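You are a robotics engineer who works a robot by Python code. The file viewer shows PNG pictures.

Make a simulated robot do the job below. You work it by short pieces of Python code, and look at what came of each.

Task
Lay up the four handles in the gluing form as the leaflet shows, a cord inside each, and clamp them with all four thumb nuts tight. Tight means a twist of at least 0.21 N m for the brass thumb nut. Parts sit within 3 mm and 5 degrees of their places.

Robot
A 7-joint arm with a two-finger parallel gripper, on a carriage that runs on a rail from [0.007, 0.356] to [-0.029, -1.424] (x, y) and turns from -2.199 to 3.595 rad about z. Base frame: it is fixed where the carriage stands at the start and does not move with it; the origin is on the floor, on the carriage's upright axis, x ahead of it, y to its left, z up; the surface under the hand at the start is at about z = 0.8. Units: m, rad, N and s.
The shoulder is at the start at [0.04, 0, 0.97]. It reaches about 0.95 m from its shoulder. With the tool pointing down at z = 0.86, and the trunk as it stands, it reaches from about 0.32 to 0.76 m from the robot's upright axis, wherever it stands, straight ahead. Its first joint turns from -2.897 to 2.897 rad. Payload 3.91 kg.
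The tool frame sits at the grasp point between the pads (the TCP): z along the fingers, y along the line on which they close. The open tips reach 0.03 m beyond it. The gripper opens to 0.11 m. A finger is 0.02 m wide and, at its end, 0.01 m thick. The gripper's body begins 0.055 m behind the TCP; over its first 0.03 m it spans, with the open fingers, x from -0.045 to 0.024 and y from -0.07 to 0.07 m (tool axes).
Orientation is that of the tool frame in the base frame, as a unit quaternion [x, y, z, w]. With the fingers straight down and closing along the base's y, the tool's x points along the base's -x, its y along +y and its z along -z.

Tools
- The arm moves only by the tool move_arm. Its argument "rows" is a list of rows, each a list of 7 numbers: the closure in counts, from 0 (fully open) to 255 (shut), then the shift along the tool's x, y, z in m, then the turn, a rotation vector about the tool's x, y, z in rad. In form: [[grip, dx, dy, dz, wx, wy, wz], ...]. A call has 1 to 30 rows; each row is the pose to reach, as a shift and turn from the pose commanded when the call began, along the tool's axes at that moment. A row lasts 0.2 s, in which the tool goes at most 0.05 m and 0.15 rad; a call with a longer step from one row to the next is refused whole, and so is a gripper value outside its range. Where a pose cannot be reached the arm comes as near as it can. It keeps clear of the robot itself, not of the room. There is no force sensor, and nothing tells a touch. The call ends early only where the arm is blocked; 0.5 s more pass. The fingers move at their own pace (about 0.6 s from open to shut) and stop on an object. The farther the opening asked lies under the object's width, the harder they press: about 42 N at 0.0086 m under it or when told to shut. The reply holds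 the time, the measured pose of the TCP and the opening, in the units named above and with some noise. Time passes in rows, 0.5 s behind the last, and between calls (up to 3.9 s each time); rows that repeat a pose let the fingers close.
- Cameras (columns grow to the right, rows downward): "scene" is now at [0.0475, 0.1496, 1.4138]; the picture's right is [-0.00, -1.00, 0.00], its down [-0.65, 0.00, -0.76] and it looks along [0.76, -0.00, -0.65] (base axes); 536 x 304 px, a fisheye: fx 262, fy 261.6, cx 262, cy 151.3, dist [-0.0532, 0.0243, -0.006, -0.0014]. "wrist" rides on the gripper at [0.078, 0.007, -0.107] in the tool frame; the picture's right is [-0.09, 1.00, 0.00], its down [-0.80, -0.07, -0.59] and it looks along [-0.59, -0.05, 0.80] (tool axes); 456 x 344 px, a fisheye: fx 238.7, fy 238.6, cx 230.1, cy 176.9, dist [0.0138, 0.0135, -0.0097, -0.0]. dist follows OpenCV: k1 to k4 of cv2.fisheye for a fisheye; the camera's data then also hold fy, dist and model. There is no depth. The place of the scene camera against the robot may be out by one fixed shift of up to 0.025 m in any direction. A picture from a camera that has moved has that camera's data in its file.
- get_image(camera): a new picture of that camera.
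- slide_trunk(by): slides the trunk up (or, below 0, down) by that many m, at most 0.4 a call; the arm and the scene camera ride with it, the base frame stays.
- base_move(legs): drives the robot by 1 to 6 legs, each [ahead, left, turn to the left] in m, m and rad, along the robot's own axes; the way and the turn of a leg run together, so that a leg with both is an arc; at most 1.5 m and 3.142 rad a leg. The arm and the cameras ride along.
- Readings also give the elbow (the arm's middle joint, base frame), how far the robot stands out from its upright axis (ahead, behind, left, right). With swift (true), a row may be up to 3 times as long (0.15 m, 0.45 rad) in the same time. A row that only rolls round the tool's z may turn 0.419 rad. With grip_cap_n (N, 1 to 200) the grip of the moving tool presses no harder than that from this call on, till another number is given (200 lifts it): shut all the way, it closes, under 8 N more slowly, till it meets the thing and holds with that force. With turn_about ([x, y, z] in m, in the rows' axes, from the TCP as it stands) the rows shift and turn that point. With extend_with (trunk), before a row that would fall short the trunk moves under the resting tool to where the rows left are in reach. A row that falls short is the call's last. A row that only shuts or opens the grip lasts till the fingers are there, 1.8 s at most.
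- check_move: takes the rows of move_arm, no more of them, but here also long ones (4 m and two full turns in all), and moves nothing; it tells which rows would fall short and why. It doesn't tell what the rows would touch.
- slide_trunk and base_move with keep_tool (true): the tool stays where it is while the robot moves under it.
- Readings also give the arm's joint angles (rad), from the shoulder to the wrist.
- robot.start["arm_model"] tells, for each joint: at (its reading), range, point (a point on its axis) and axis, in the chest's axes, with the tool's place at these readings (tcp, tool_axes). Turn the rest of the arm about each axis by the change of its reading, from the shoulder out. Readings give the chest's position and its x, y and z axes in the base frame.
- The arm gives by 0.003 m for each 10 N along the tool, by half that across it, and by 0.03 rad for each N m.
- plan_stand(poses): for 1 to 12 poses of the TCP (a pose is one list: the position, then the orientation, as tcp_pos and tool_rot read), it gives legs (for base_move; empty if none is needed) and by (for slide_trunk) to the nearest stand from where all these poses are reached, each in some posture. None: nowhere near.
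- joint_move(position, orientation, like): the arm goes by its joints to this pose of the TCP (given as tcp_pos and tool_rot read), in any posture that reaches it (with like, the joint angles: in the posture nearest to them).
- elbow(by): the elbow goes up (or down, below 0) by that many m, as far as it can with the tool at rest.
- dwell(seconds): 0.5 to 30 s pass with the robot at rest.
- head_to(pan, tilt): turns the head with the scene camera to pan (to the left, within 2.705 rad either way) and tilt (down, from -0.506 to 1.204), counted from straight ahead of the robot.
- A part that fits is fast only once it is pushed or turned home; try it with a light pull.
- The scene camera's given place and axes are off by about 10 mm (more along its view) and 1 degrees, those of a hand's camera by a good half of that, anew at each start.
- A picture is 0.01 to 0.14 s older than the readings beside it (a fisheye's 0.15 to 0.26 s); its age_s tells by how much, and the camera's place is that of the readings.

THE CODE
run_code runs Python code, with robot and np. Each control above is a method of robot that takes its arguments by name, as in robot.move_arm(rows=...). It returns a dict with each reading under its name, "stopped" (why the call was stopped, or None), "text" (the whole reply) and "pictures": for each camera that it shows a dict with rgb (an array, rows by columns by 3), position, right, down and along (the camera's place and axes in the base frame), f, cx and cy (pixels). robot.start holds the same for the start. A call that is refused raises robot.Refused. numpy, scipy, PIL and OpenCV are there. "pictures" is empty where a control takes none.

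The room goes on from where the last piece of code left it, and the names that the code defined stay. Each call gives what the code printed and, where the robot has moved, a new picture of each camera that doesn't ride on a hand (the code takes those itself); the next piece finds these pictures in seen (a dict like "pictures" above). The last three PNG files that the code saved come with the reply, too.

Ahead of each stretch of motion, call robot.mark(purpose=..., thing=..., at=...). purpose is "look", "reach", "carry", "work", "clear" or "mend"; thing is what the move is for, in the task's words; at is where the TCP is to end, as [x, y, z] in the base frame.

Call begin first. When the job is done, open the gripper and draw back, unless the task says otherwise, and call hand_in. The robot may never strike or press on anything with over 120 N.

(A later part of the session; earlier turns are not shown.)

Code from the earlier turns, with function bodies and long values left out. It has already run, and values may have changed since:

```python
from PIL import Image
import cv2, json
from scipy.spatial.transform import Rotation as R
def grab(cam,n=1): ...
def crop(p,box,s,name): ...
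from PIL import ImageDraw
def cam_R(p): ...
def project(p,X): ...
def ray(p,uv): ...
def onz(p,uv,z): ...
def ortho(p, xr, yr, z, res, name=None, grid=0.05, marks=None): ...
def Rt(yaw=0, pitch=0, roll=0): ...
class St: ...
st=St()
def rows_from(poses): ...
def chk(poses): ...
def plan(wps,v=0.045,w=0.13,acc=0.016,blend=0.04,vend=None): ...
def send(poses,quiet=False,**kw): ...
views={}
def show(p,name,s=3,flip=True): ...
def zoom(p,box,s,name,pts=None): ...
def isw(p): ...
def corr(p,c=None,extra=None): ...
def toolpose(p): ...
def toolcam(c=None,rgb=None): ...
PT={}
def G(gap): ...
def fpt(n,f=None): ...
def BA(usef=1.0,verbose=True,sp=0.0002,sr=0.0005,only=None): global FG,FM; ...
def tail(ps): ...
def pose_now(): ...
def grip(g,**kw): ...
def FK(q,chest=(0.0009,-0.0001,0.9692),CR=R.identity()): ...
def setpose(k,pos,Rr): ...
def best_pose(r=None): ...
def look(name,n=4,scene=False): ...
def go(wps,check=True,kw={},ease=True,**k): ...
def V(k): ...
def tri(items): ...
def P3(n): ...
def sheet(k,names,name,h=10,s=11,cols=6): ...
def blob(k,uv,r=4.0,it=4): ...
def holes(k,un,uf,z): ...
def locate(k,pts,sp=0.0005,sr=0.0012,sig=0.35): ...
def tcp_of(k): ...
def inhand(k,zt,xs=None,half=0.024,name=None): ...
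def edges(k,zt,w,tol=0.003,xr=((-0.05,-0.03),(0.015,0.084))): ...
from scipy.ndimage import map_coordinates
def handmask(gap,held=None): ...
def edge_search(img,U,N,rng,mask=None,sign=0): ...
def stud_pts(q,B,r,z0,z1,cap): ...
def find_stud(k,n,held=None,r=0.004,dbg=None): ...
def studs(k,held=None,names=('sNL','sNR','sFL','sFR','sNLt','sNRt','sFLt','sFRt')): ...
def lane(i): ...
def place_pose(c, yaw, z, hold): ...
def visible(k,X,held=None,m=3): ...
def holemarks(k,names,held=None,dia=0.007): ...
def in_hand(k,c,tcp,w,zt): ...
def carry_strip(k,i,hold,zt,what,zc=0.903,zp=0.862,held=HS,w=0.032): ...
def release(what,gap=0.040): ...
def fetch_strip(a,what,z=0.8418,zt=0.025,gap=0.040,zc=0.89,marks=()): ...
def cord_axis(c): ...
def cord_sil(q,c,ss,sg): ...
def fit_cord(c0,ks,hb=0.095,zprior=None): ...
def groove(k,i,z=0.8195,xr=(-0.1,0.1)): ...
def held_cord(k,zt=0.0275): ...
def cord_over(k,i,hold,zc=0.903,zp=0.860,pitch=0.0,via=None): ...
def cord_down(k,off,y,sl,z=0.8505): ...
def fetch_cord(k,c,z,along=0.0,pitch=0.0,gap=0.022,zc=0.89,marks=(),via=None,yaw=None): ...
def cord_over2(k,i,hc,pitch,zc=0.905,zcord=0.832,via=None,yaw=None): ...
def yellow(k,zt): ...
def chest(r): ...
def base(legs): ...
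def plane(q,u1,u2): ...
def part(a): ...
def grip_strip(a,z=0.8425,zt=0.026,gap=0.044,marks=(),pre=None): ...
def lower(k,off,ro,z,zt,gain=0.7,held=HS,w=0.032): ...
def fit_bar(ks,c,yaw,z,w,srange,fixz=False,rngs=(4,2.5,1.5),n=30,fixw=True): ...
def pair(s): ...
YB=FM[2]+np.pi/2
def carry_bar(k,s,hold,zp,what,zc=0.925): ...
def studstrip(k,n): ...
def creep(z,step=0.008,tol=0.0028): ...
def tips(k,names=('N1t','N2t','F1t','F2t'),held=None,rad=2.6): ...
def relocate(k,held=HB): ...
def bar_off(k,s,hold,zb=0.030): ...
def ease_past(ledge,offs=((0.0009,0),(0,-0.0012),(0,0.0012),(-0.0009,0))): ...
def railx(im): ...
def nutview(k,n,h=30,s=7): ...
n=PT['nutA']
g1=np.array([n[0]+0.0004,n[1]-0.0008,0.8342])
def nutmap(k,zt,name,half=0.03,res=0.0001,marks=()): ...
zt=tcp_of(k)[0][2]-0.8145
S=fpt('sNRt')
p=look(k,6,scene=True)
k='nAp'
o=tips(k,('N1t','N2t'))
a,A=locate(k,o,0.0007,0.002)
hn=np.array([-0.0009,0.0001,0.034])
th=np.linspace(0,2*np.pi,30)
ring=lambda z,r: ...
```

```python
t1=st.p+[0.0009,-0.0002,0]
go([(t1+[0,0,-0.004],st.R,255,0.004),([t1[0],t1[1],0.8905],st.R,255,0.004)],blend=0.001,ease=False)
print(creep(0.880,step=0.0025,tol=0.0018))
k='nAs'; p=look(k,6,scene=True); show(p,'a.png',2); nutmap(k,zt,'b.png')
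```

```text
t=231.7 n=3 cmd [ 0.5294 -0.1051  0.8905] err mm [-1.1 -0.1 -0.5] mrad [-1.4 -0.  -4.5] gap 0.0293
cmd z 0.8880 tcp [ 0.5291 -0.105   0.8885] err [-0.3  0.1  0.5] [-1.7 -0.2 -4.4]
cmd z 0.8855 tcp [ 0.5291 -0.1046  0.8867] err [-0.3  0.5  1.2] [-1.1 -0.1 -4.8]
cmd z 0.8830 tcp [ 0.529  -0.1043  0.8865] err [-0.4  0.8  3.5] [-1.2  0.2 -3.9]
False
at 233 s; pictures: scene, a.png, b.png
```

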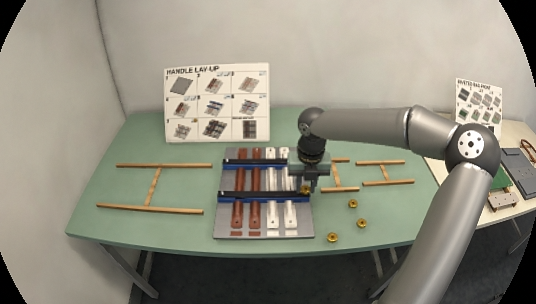

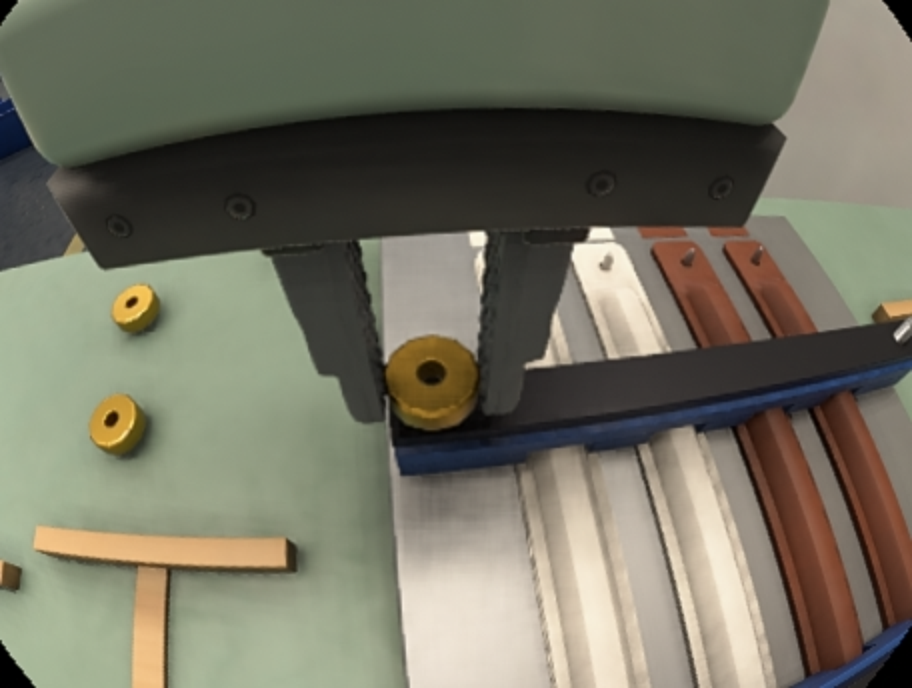

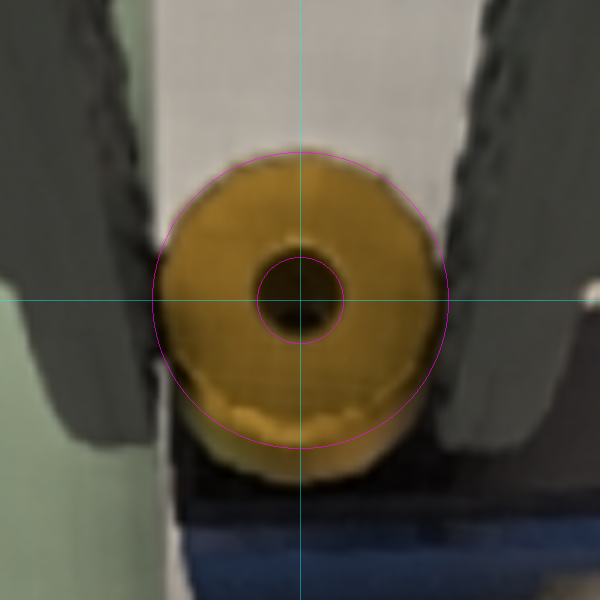

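```python
def twist_rows(ang,dz,g,ax,wmax=0.41,g_end=None):
    n=max(1,int(np.ceil(abs(ang)/wmax+0.6))) if abs(ang)>0.2 else 1
    w=np.ones(n)
    if n>=3: w[0]=0.6; w[-1]=0.55
    while (w/w.sum()*abs(ang)).max()>wmax: n+=1; w=np.ones(n); w[0]=0.6; w[-1]=0.55
    f=np.cumsum(w)/w.sum(); ax=np.array([ax[0],ax[1],0.]); rows=[]
    for i,t in enumerate(f):
        s=ax-R.from_rotvec([0,0,ang*t]).apply(ax)+[0,0,dz*t]; rows.append([float(g if g_end is None or i<n-1 else g_end)]+[float(x) for x in s]+[0.,0.,float(ang*t)])
    return rows
SW={'swift':False}
def twist(ang,dz=0.0,ax=(0,0),g=None,wmax=0.41,tag='',g_end=None):
    g=st.g if g is None else g; rows=twist_rows(ang,dz,g,ax,wmax,g_end)
    try: r=robot.move_arm(rows=rows,**({'swift':True} if SW['swift'] else {}))
    except robot.Refused as e:
        print('refused:',e); SW['swift']=True; r=robot.move_arm(rows=rows,swift=True)
    st.p=st.p+st.R.apply(rows[-1][1:4]); st.R=st.R*R.from_rotvec([0,0,ang]); st.g=rows[-1][0]; st.last=r
    a,A=best_pose(); e=a-st.p; lag=-(st.R.inv()*A).as_rotvec()[2]
    print(tag,'t=%.1f turn %.2f'%(r['clock'],ang),'z %.4f'%a[2],'err',np.round(e*1000,1),'lag mrad %.1f'%(lag*1000),'gap',r['finger_gap'],'j7',r['joint angles'][6],'elbow',r['elbow'],r['stopped'] or '')
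    if r['stopped'] or 'short' in r['text']: print(r['text']); raise RuntimeError('stopped')
    return a,lag
print(robot.check_move(rows=twist_rows(5.4,0.0005,255,(-0.0009,0)))['text'])
robot.mark(purpose='work',thing='brass thumb nut on the near right stud',at=[S[0],S[1],0.8815])
a,lag=twist(3.0,0.0,(-0.0009,0))
k='nAt1'; p=look(k,4,scene=True); show(p,'a.png',2); nutmap(k,zt,'b.png')
```

```text
every row is in reach
 t=235.2 turn 3.00 z 0.8851 err [0.5 0.5 2.1] lag mrad 7.7 gap 0.0294 j7 0.188 elbow [0.2358, -0.1849, 1.2908]
at 235 s; pictures: scene, a.png, b.png
```

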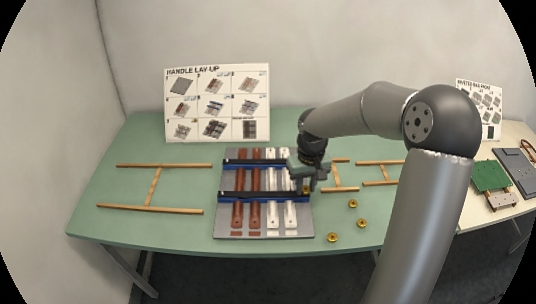

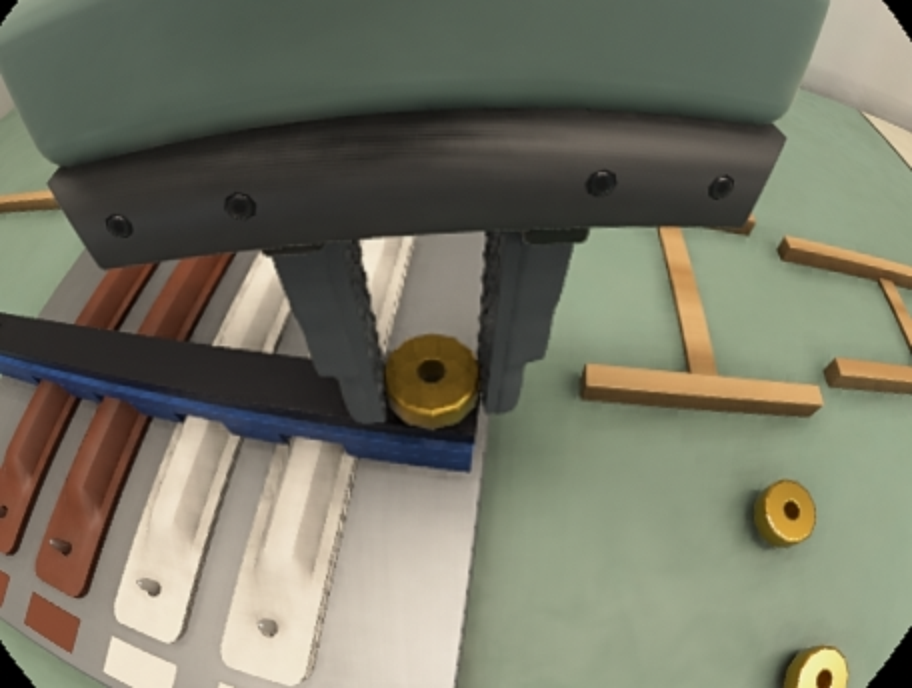

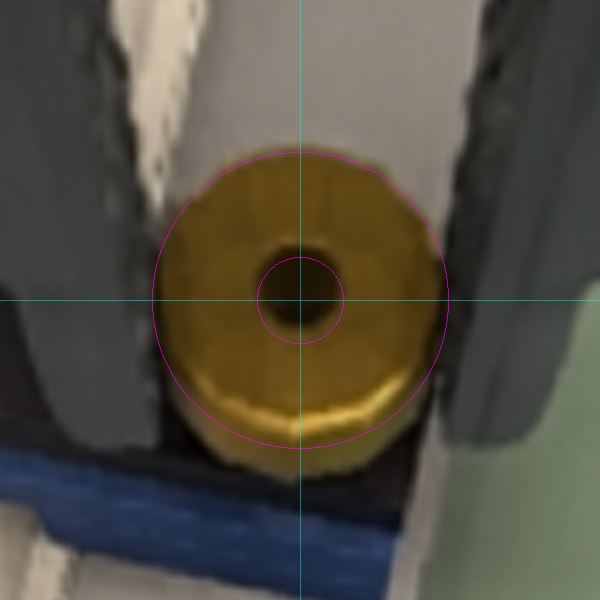

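```python
print(robot.check_move(rows=twist_rows(3.0,0.0005,255,(-0.001,0)))['text'])
a,lag=twist(2.9,0.0005,(-0.001,0))
k='nAt2'; p=look(k,4,scene=True); show(p,'a.png',2); nutmap(k,zt,'b.png'); print(st.last['text'])
```

```text
every row is in reach
 t=237.2 turn 2.90 z 0.8844 err [-0.9  0.4  1.9] lag mrad -4.9 gap 0.0294 j7 2.796 elbow [0.2323, -0.1035, 1.2988] 
clock: 237.2
tcp_pos: [0.5286, -0.1045, 0.8859]
tool_rot: [0.986, 0.167, 0.0, 0.001]
finger_gap: 0.0294
joint angles: [-0.117, 0.44, -0.101, 1.854, 0.056, 0.85, 2.796]
elbow: [0.2323, -0.1035, 1.2988]
joints allow a turn about the tool's z of: [1.047, -6.283]
trunk travel left (down, up): [-0.415, 0.175]
robot x, y, heading: [-0.0011, -0.1243, 0.003]
stands out: [0.632, 0.209, 0.692, 1.513]
chest position: [-0.0015, -0.1229, 0.9709]
chest axes: [[1.0, 0.0039, 0.0001], [-0.0039, 1.0, 0.0], [-0.0001, 0.0, 1.0]]
head pan, tilt: [-0.003, 0.71]
at 237 s; pictures: scene, a.png, b.png
```

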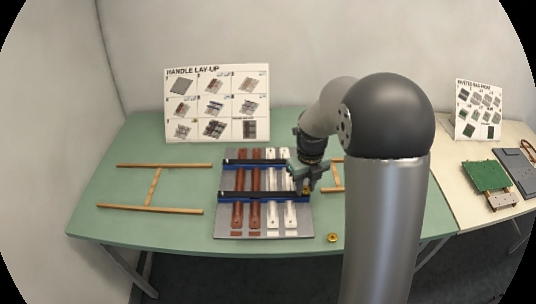

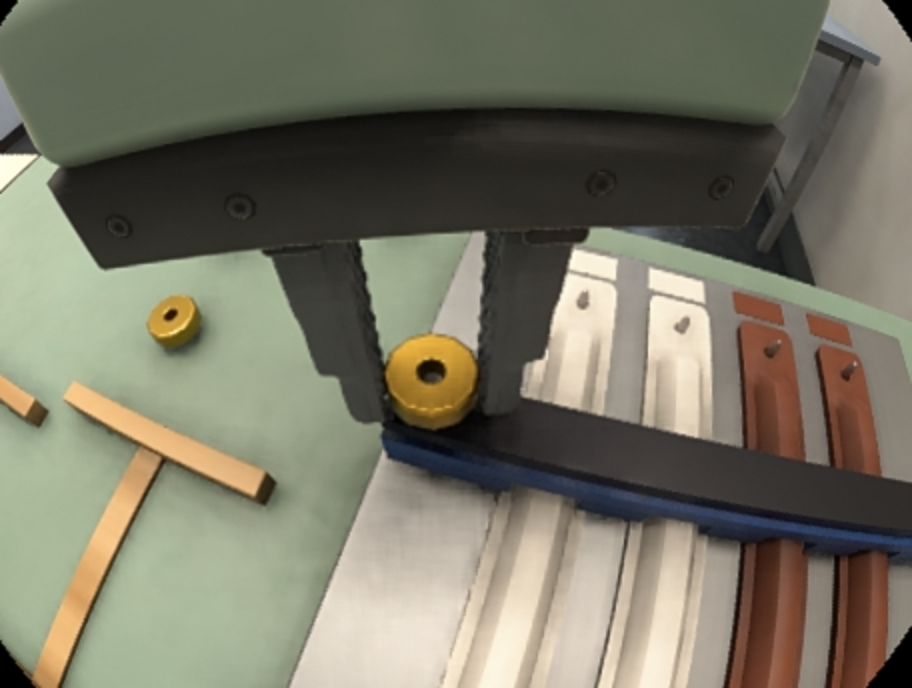

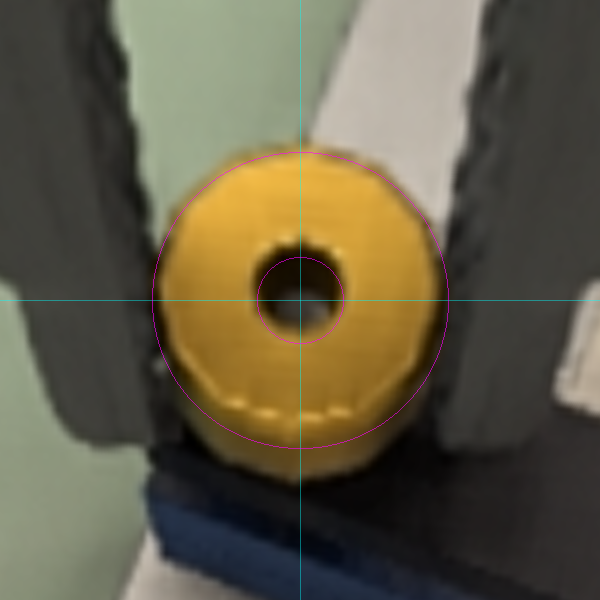

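```python
def regrip(back,S,z,cap=15,gap=0.038):
    """open, wind back round the stud's axis, close"""
    grip(G(gap),quiet=True)
    rows=twist_rows(-back,0,G(gap),(0,0)); tgt=np.array([S[0]+0.0003,S[1]-0.0005,z]); d=st.R.inv().apply(tgt-st.p)
    for i,row in enumerate(rows): row[1:4]=[float(x) for x in d*min(1,(i+1)/3)]
    r=robot.move_arm(rows=rows,**({'swift':True} if SW['swift'] else {})); st.p=tgt; st.R=st.R*R.from_rotvec([0,0,-back]); st.last=r
    if r['stopped'] or 'short' in r['text']: print(r['text']); raise RuntimeError('stopped')
    a,A=best_pose(); print('  back: err',np.round((a-st.p)*1000,1),'j7',r['joint angles'][6])
    r=grip(255,quiet=True,grip_cap_n=cap); print('  gap',r['finger_gap'])
regrip(6.02,S,0.8845)
k='nAt3'; p=look(k,4); nutmap(k,zt,'c.png')
a,lag=twist(6.02,0.0012)
k='nAt4'; p=look(k,4,scene=True); show(p,'a.png',2); nutmap(k,zt,'b.png')
```

```text
back: err [-1.  -0.2  0.5] j7 -2.496
  gap 0.0293
 t=246.7 turn 6.02 z 0.8830 err [-0.3 -0.2 -0.3] lag mrad -6.7 gap 0.0293 j7 2.78 elbow [0.2331, -0.0998, 1.298]
at 247 s; pictures: scene, c.png, a.png, b.png
```

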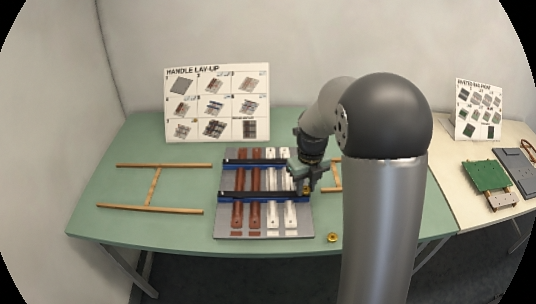

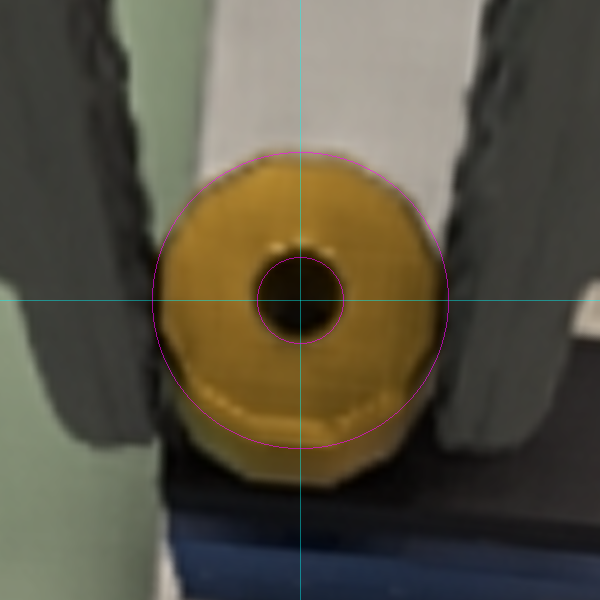

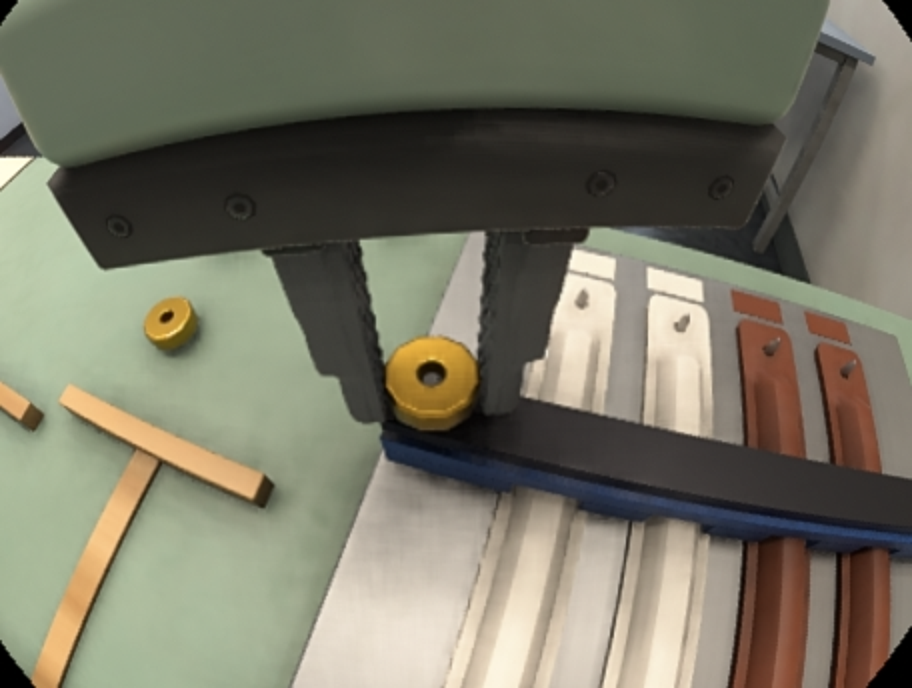

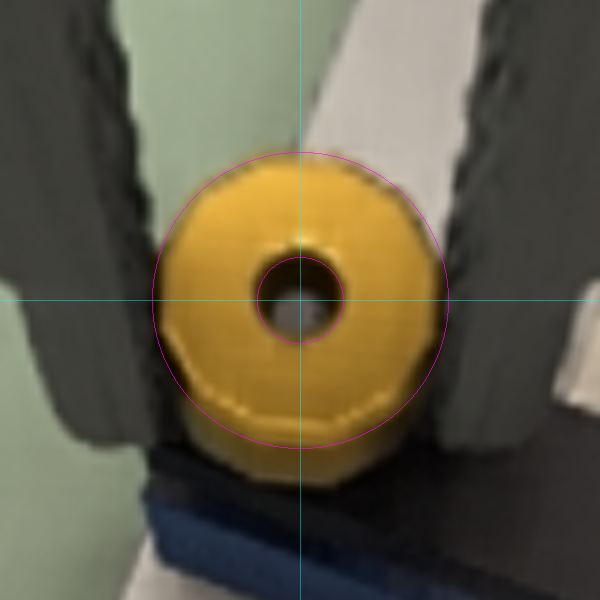

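```python
def nutphase(k,zt=0.0195):
    im=nutmap(k,zt,None).astype(np.float32); yb=(im[...,0]-im[...,2])/(im.sum(2)/3+15)
    cx,cy=300,293; th=np.radians(np.arange(-65,65.1,2.5)); rr=np.arange(120,175.)
    for it in range(2):
        prof=map_coordinates(cv2.GaussianBlur(yb,(0,0),2),[cy-np.cos(th)[:,None]*rr,cx+np.sin(th)[:,None]*rr],order=1)
        lv=0.5*(prof[:,:8].mean(1)+prof[:,-8:].mean(1)); r=rr[0]+(prof>lv[:,None]).sum(1)
        A=np.c_[np.ones_like(th),np.sin(th),np.cos(th),np.cos(2*th),np.sin(2*th),np.cos(12*th),np.sin(12*th)]; c=np.linalg.lstsq(A,r,rcond=None)[0]
    return round(np.degrees(np.arctan2(c[6],c[5]))/12,1),round(np.hypot(c[5],c[6]),2)
print([nutphase(k) for k in('nAp','nAs','nAt1','nAt2','nAt3','nAt4')])
regrip(6.02,S,0.8832)
p=look('nAt5',4); print(nutphase('nAt5'))
a,lag=twist(3.0,0.0006); p=look('nAt6',4); ph=nutphase('nAt6'); print(ph); nutmap('nAt6',zt,'c.png')
if lag<0.012 and abs((ph[0]-nutphase('nAt5')[0]+15)%30-15)<4:
    a,lag=twist(3.02,0.0006)
k='nAt7'; p=look(k,4,scene=True); show(p,'a.png',2); nutmap(k,zt,'b.png'); print(nutphase(k))
```

```text
[(np.float64(3.6), np.float64(1.48)), (np.float64(5.0), np.float64(1.51)), (np.float64(1.9), np.float64(1.81)), (np.float64(2.6), np.float64(1.56)), (np.float64(-13.5), np.float64(1.44)), (np.float64(-12.5), np.float64(1.55))]
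  back: err [-0.8  1.4  0.7] j7 -2.491
  gap 0.0292
(np.float64(1.1), np.float64(1.82))
 t=254.7 turn 3.00 z 0.8829 err [-0.9 -0.3  0.3] lag mrad 2.0 gap 0.0292 j7 0.094 elbow [0.237, -0.1865, 1.2884] 
(np.float64(0.5), np.float64(2.03))
 t=256.8 turn 3.02 z 0.8824 err [-0.5  0.5  0.4] lag mrad -3.5 gap 0.0292 j7 2.789 elbow [0.2324, -0.1054, 1.2984] 
(np.float64(1.0), np.float64(1.8))
at 257 s; pictures: scene, c.png, a.png, b.png
```

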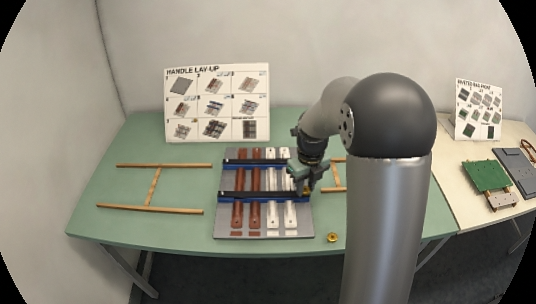

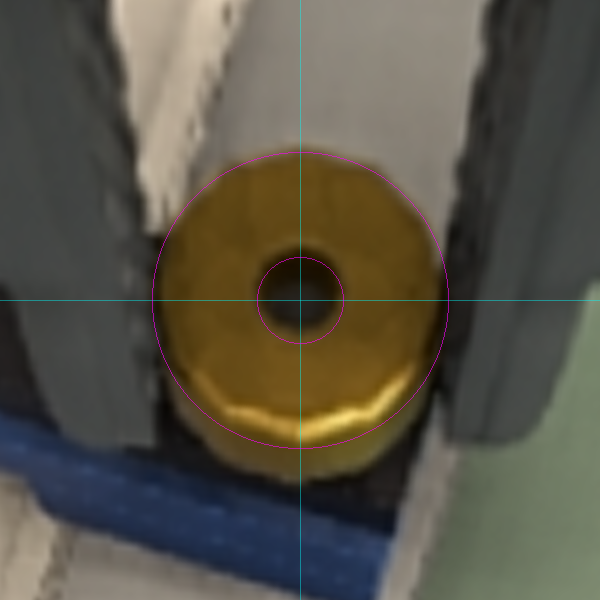

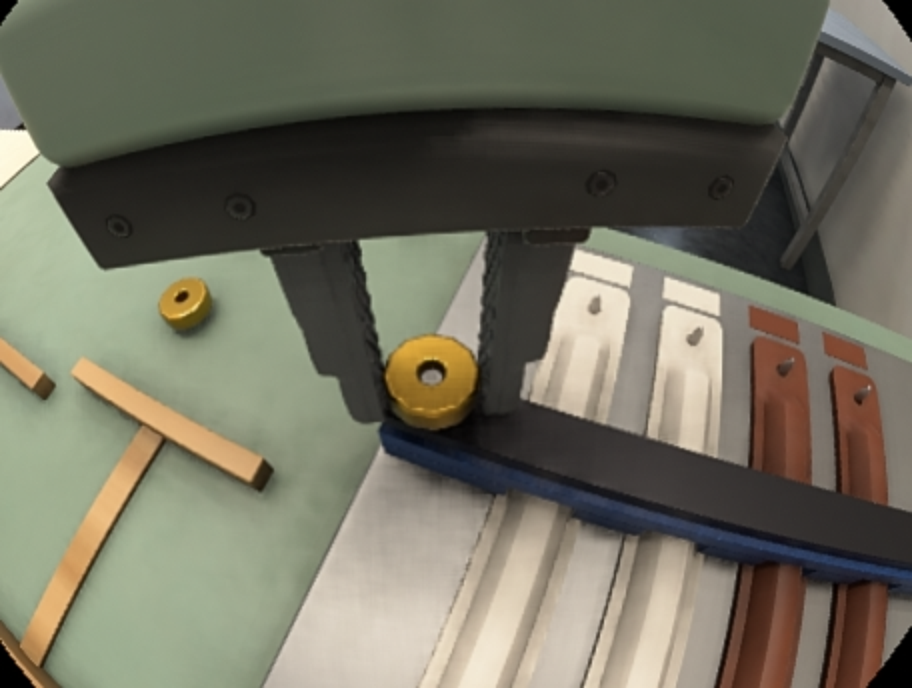

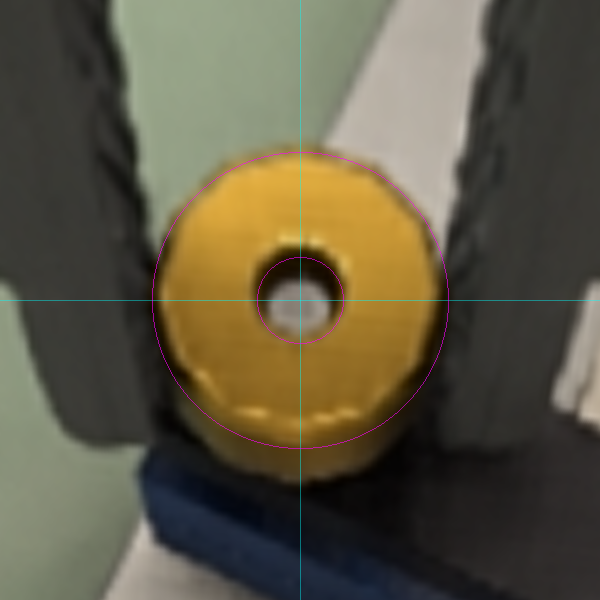

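```python
import inspect
robot.mark(purpose='work',thing='brass thumb nut (near right stud)',at=[S[0],S[1],0.881])
regrip(6.02,S,0.8822)
look('a10',3); print('phase',nutphase('a10'))
a,lag=twist(3.0,0.0006)
look('a11',3); print('phase',nutphase('a11'))
im=np.hstack([nutmap('a10',zt,None),nutmap('a11',zt,None)]); Image.fromarray(im).save('a.png')
```

```text
back: err [-1.2 -0.7 -0.2] j7 -2.485
  gap 0.0292
phase (np.float64(14.5), np.float64(1.52))
 t=264.4 turn 3.00 z 0.8813 err [ 0.1  2.  -0.3] lag mrad -1.1 gap 0.0286 j7 0.105 elbow [0.2412, -0.1878, 1.2896] 
phase (np.float64(-14.3), np.float64(1.69))
at 264 s; pictures: scene, a.png
```

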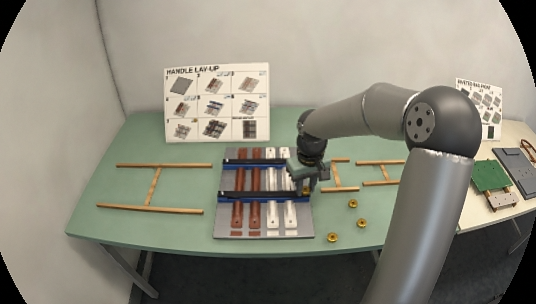

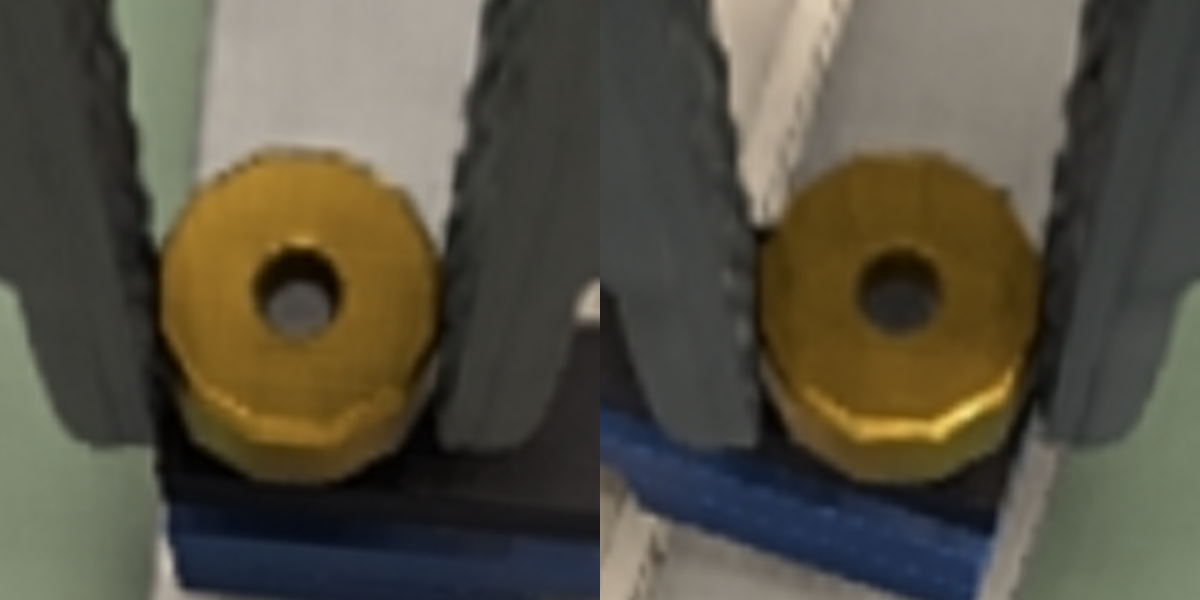

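```python
for i in range(2):
    a,lag=twist(1.5,0.0003)
    look('a12_%d'%i,3); ph=nutphase('a12_%d'%i); print('phase',ph)
    if lag>0.011 or abs((ph[0]-15+15)%30-15)>4: break
im=np.hstack([nutmap('a11',zt,None),nutmap('a12_%d'%i,zt,None)]); Image.fromarray(im).save('a.png')
```

```text
t=265.7 turn 1.50 z 0.8807 err [-0.4  0.7 -0.6] lag mrad -1.0 gap 0.0286 j7 1.428 elbow [0.2351, -0.1409, 1.2961] 
phase (np.float64(-14.1), np.float64(1.42))
 t=267.0 turn 1.50 z 0.8796 err [-0.8 -0.2 -1.4] lag mrad 2.5 gap 0.0286 j7 2.765 elbow [0.2341, -0.102, 1.2975] 
phase (np.float64(-14.7), np.float64(1.28))
at 267 s; pictures: scene, a.png
```

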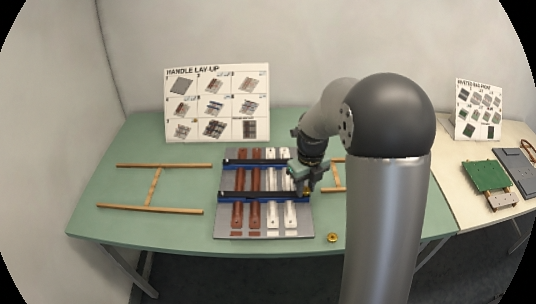

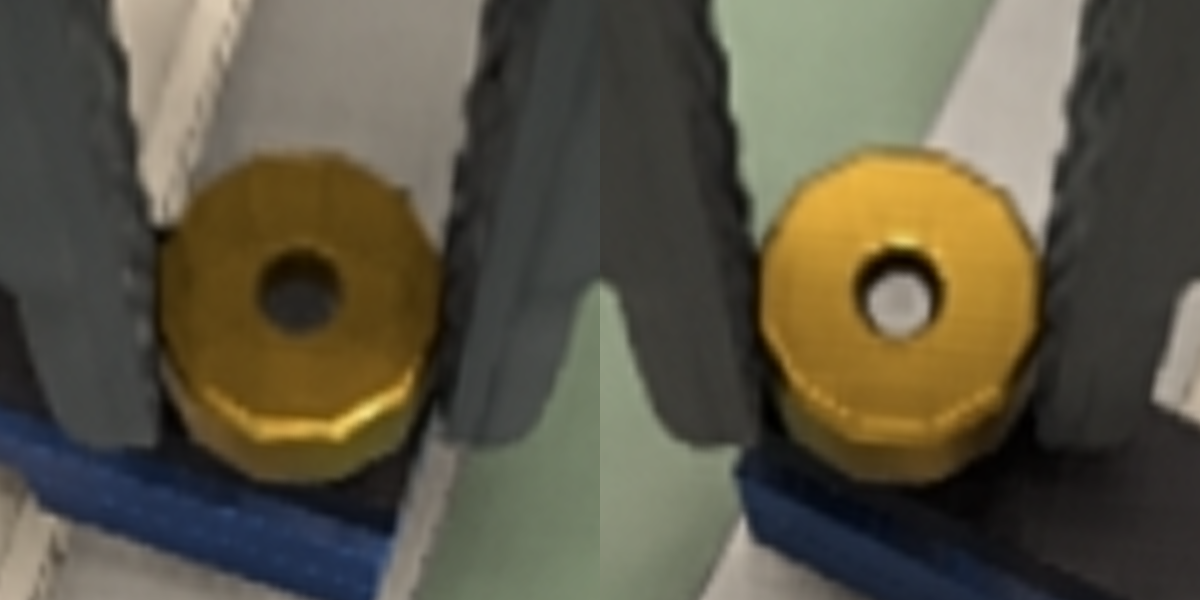

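```python
robot.mark(purpose='work',thing='brass thumb nut (near right stud)',at=[S[0],S[1],0.880])
regrip(4.0,S,0.8803)
look('a13',3); ph0=nutphase('a13'); print('phase',ph0)
def dphase(a,b): return (a-b+15)%30-15
for i in range(4):
    a,lag=twist(0.8,0.00016)
    look('a14_%d'%i,3); ph=nutphase('a14_%d'%i); print('phase',ph,dphase(ph[0],ph0[0]))
    if lag>0.009 or abs(dphase(ph[0],ph0[0]))>3.5: break
im=np.hstack([nutmap('a13',zt,None),nutmap('a14_%d'%i,zt,None)]); Image.fromarray(im).save('a.png')
```

```text
back: err [-0.7  0.2  0.1] j7 -0.77
  gap 0.0291
phase (np.float64(5.8), np.float64(2.4))
 t=272.4 turn 0.80 z 0.8806 err [-0.9 -0.3  0.5] lag mrad 2.1 gap 0.0291 j7 -0.086 elbow [0.239, -0.1928, 1.2868] 
phase (np.float64(2.1), np.float64(1.6)) -3.6999999999999993
at 272 s; pictures: scene, a.png
```

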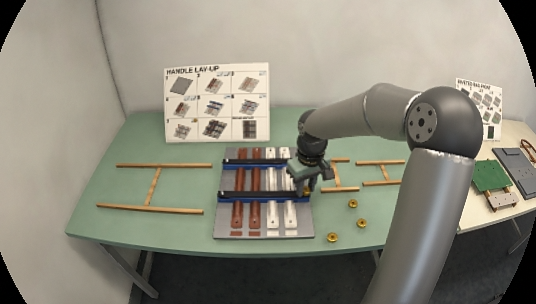

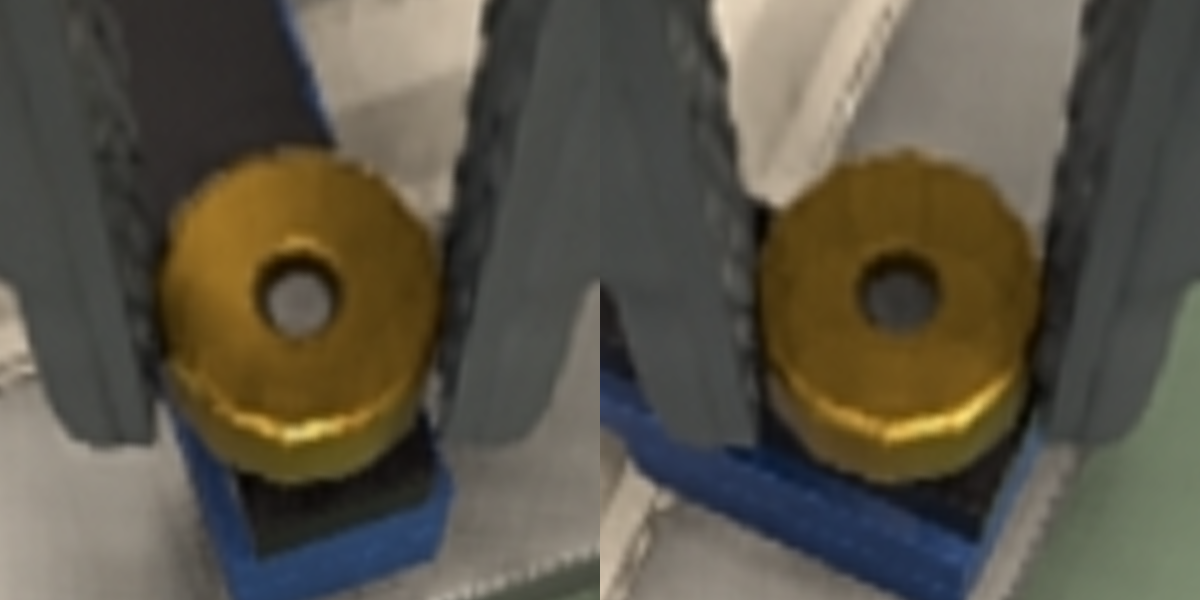

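```python
ph0=ph
for i in range(1,5):
    a,lag=twist(0.785,0.00016)
    look('a14_%d'%i,3); ph=nutphase('a14_%d'%i); print('phase',ph,dphase(ph[0],ph0[0]))
    if lag>0.009 or abs(dphase(ph[0],ph0[0]))>5: break
    ph0=ph
im=np.hstack([nutmap('a14_%d'%(i-1),zt,None),nutmap('a14_%d'%i,zt,None)]); Image.fromarray(im).save('a.png')
```

```text
t=273.5 turn 0.79 z 0.8806 err [ 0.  -0.1  0.6] lag mrad -0.2 gap 0.0291 j7 0.609 elbow [0.2396, -0.1672, 1.2929] 
phase (np.float64(4.4), np.float64(1.64)) 2.3000000000000007
 t=274.5 turn 0.79 z 0.8804 err [-0.4 -0.1  0.5] lag mrad -3.4 gap 0.0291 j7 1.302 elbow [0.2362, -0.1442, 1.2969] 
phase (np.float64(3.7), np.float64(1.58)) -0.6999999999999993
 t=275.4 turn 0.79 z 0.8803 err [-0.6 -0.6  0.6] lag mrad 2.9 gap 0.0291 j7 2.004 elbow [0.2351, -0.124, 1.2947] 
phase (np.float64(2.9), np.float64(1.46)) -0.8000000000000007
 t=276.4 turn 0.79 z 0.8804 err [ 0.  -0.   0.9] lag mrad 1.4 gap 0.0293 j7 2.704 elbow [0.2369, -0.102, 1.2987] 
phase (np.float64(-7.1), np.float64(1.32)) -10.0
at 276 s; pictures: scene, a.png
```

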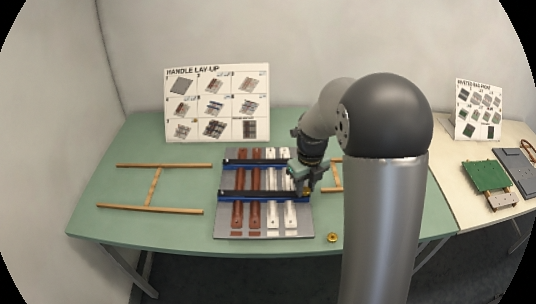

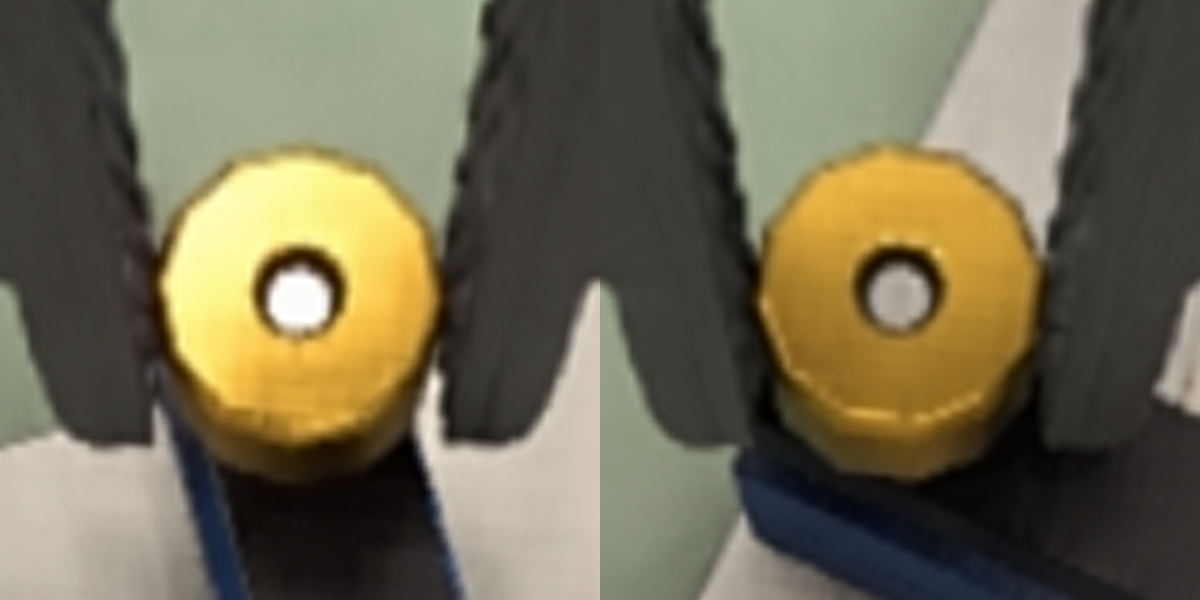

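```python
L=[]
for i in range(5):
    a,A=best_pose(); L.append(-(st.R.inv()*A).as_rotvec()[2]*1000)
print(np.round(L,1))
r=robot.get_image(camera='wrist'); print(r['text'])
```

```text
[1.4 1.4 1.4 1.4 1.4]
taken
at 276 s; pictures: none, as the robot has not moved
```

```python
robot.mark(purpose='work',thing='brass thumb nut (near right stud), tighten',at=[S[0],S[1],0.880])
def lags(r):
    ax=np.array(r['chest axes']).T; hd=np.arctan2(ax[1,0],ax[0,0]); b,B=FK(r['joint angles'],np.array(r['chest position']),R.from_rotvec([0,0,hd])); a,A=pose_now()
    return [round(-(st.R.inv()*X).as_rotvec()[2]*1000,1) for X in (A,B,R.from_quat(r['tool_rot']))]
print('before',lags(st.last))
r=grip(255,quiet=True,grip_cap_n=30); print(r['finger_gap'],lags(r),r['joint angles'])
ph0=ph
a,lag=twist(0.2,0.0); print(lags(st.last), st.last['joint angles'])
look('a15',3); ph=nutphase('a15'); print('phase',ph,dphase(ph[0],ph0[0]))
im=np.hstack([nutmap('a14_4',zt,None),nutmap('a15',zt,None)]); Image.fromarray(im).save('a.png')
```

```text
before [np.float64(0.9), np.float64(2.1), np.float64(1.4)]
0.0289 [np.float64(-1.6), np.float64(-2.3), np.float64(-2.5)] [-0.124, 0.447, -0.113, 1.857, 0.065, 0.843, 2.705]
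 t=277.5 turn 0.20 z 0.8804 err [-0.   0.4  0.9] lag mrad 9.4 gap 0.0288 j7 2.871 elbow [0.2316, -0.0935, 1.2928] 
[np.float64(10.2), np.float64(8.6), np.float64(9.0)] [-0.161, 0.449, -0.159, 1.857, 0.093, 0.843, 2.871]
phase (np.float64(-11.8), np.float64(1.34)) -4.700000000000001
at 277 s; pictures: scene, a.png
```

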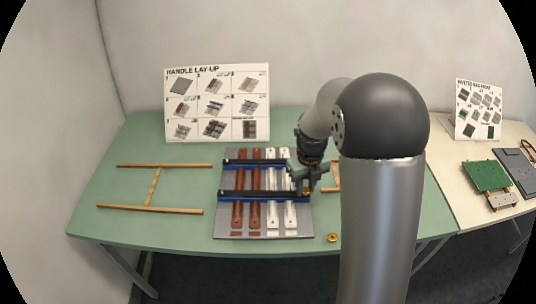

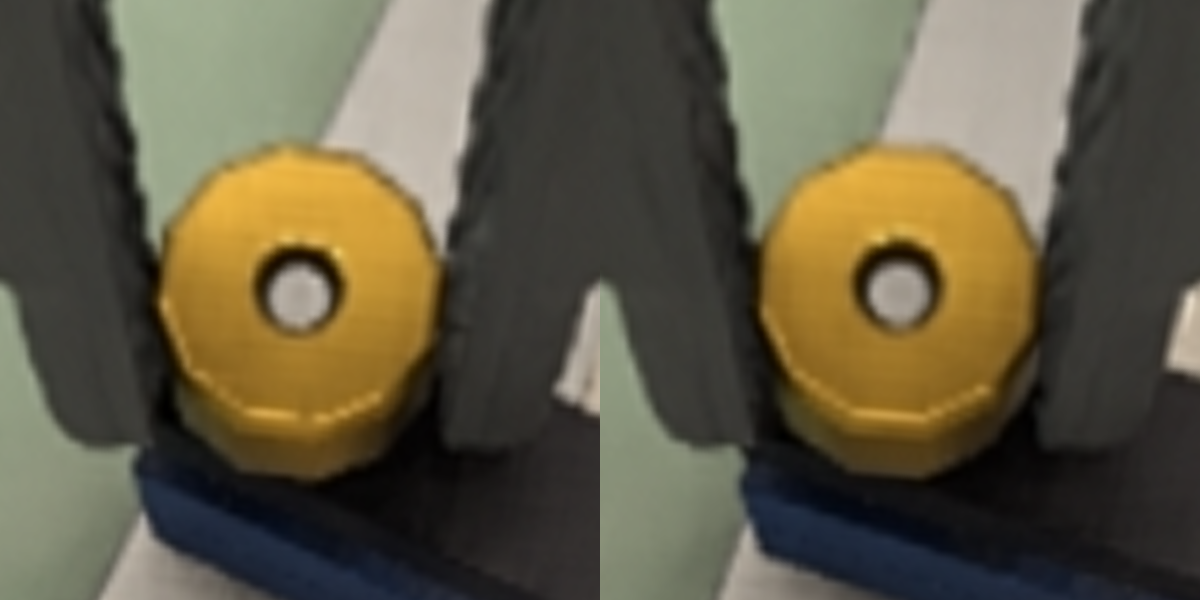

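```python
ph0=ph
a,lag=twist(0.2,0.0); print(lags(st.last), st.last['joint angles'])
look('a16',3); ph=nutphase('a16'); print('phase',ph,dphase(ph[0],ph0[0]))
r=robot.dwell(seconds=0.5); st.last=r; print('after 0.5 s',lags(r),r['joint angles'])
look('a17',3,scene=True); print(nutphase('a17'))
im=np.hstack([nutmap('a15',zt,None),nutmap('a16',zt,None)]); Image.fromarray(im).save('a.png')
```

```text
t=278.0 turn 0.20 z 0.8799 err [-0.2  0.2  0.4] lag mrad 10.9 gap 0.0289 j7 3.0 elbow [0.2341, -0.0825, 1.2922] 
[np.float64(11.2), np.float64(11.0), np.float64(10.4)] [-0.269, 0.459, -0.295, 1.857, 0.175, 0.85, 3.0]
phase (np.float64(13.9), np.float64(1.44)) -4.299999999999997
after 0.5 s [np.float64(6.6), np.float64(6.3), np.float64(6.4)] [-0.269, 0.459, -0.295, 1.857, 0.176, 0.85, 3.004]
(np.float64(13.3), np.float64(1.78))
at 279 s; pictures: scene, a.png
```

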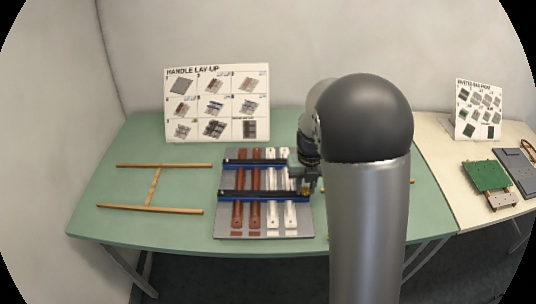

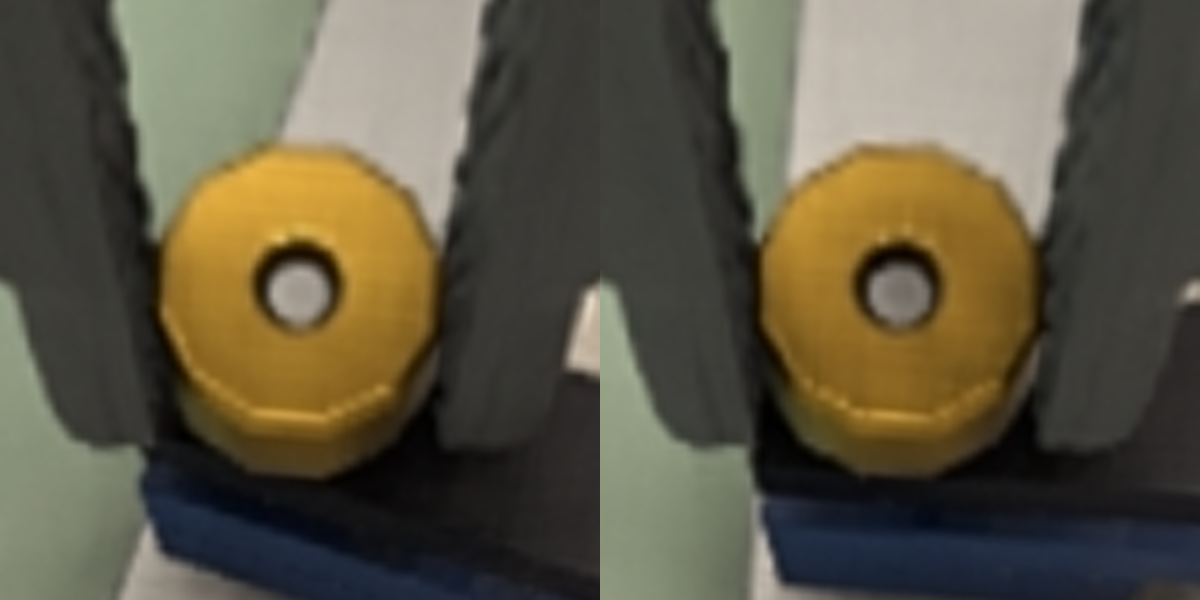

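```python
regrip(1.3,S,0.8799,cap=30)
print('rest',lags(st.last))
look('a18',3); ph=nutphase('a18'); print('phase',ph)
for i in range(3):
    ph0=ph
    a,lag=twist(0.26,0.0); print(lags(st.last))
    look('a19_%d'%i,3); ph=nutphase('a19_%d'%i); d=dphase(ph[0],ph0[0]-8)-8; print('phase',ph,'slip',round(d,1),'of -14.9')
    if d<-11.5 or lag>0.02: break
im=np.hstack([nutmap('a18',zt,None),nutmap('a19_%d'%i,zt,None)]); Image.fromarray(im).save('a.png')
```

```text
back: err [ 0.2  0.3 -0.7] j7 1.815
  gap 0.0287
rest [np.float64(2.0), np.float64(0.9), np.float64(1.0)]
phase (np.float64(-1.8), np.float64(1.14))
 t=282.6 turn 0.26 z 0.8797 err [-0.1 -0.5 -0.2] lag mrad 6.6 gap 0.0288 j7 2.039 elbow [0.2351, -0.0966, 1.2962] 
[np.float64(7.7), np.float64(5.6), np.float64(6.2)]
phase (np.float64(-7.4), np.float64(1.46)) slip -5.6 of -14.9
 t=283.4 turn 0.26 z 0.8797 err [-0.9 -0.2 -0.2] lag mrad 7.5 gap 0.0291 j7 2.262 elbow [0.2362, -0.0898, 1.2952] 
[np.float64(7.4), np.float64(8.6), np.float64(6.6)]
phase (np.float64(-13.6), np.float64(1.54)) slip -6.2 of -14.9
 t=284.1 turn 0.26 z 0.8798 err [-0.2  0.  -0.1] lag mrad 4.6 gap 0.0286 j7 2.503 elbow [0.2358, -0.0794, 1.2951] 
[np.float64(4.7), np.float64(5.8), np.float64(3.2)]
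phase (np.float64(1.6), np.float64(1.58)) slip -14.8 of -14.9
at 284 s; pictures: scene, a.png
```

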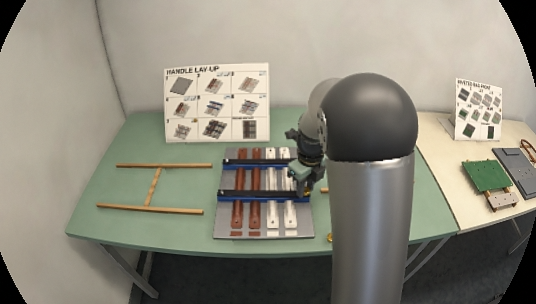

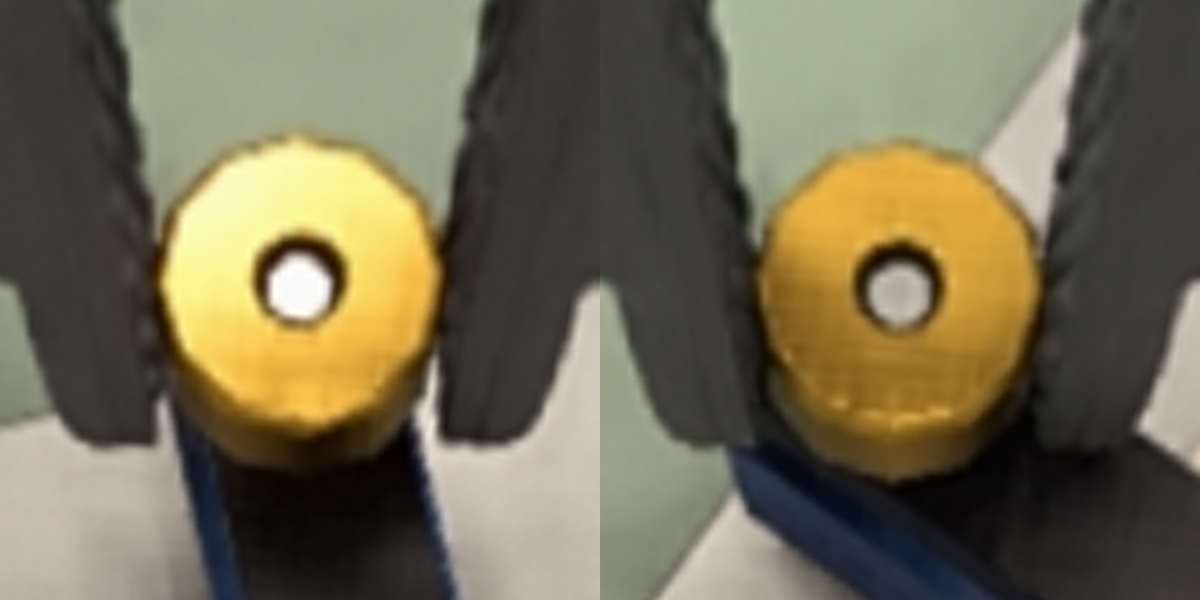

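```python
r=grip(255,quiet=True,grip_cap_n=200); print(r['finger_gap'],'rest',lags(r),r['joint angles'])
look('a20',3); ph=nutphase('a20'); print(ph)
for i in range(2):
    ph0=ph
    a,lag=twist(0.26,0.0); print(lags(st.last))
    look('a21_%d'%i,3); ph=nutphase('a21_%d'%i); d=dphase(ph[0],ph0[0]-8)-8; print('phase',ph,'slip',round(d,1),'of -14.9')
    if d<-11.5 or lag>0.02: break
im=np.hstack([nutmap('a20',zt,None),nutmap('a21_%d'%i,zt,None)]); Image.fromarray(im).save('a.png')
```

```text
0.0285 rest [np.float64(1.4), np.float64(2.8), np.float64(0.7)] [-0.255, 0.457, -0.274, 1.859, 0.155, 0.846, 2.506]
(np.float64(-1.3), np.float64(1.47))
 t=285.3 turn 0.26 z 0.8798 err [ 0.1  0.4 -0.1] lag mrad 11.0 gap 0.0284 j7 2.724 elbow [0.235, -0.0742, 1.2939] 
[np.float64(10.1), np.float64(11.4), np.float64(11.5)]
phase (np.float64(-1.7), np.float64(1.57)) slip -0.4 of -14.9
 t=286.1 turn 0.26 z 0.8792 err [-0.4  0.2 -0.7] lag mrad 7.6 gap 0.0286 j7 2.957 elbow [0.2345, -0.0679, 1.292] 
[np.float64(7.6), np.float64(8.7), np.float64(6.4)]
phase (np.float64(-7.9), np.float64(1.75)) slip -6.2 of -14.9
at 286 s; pictures: scene, a.png
```

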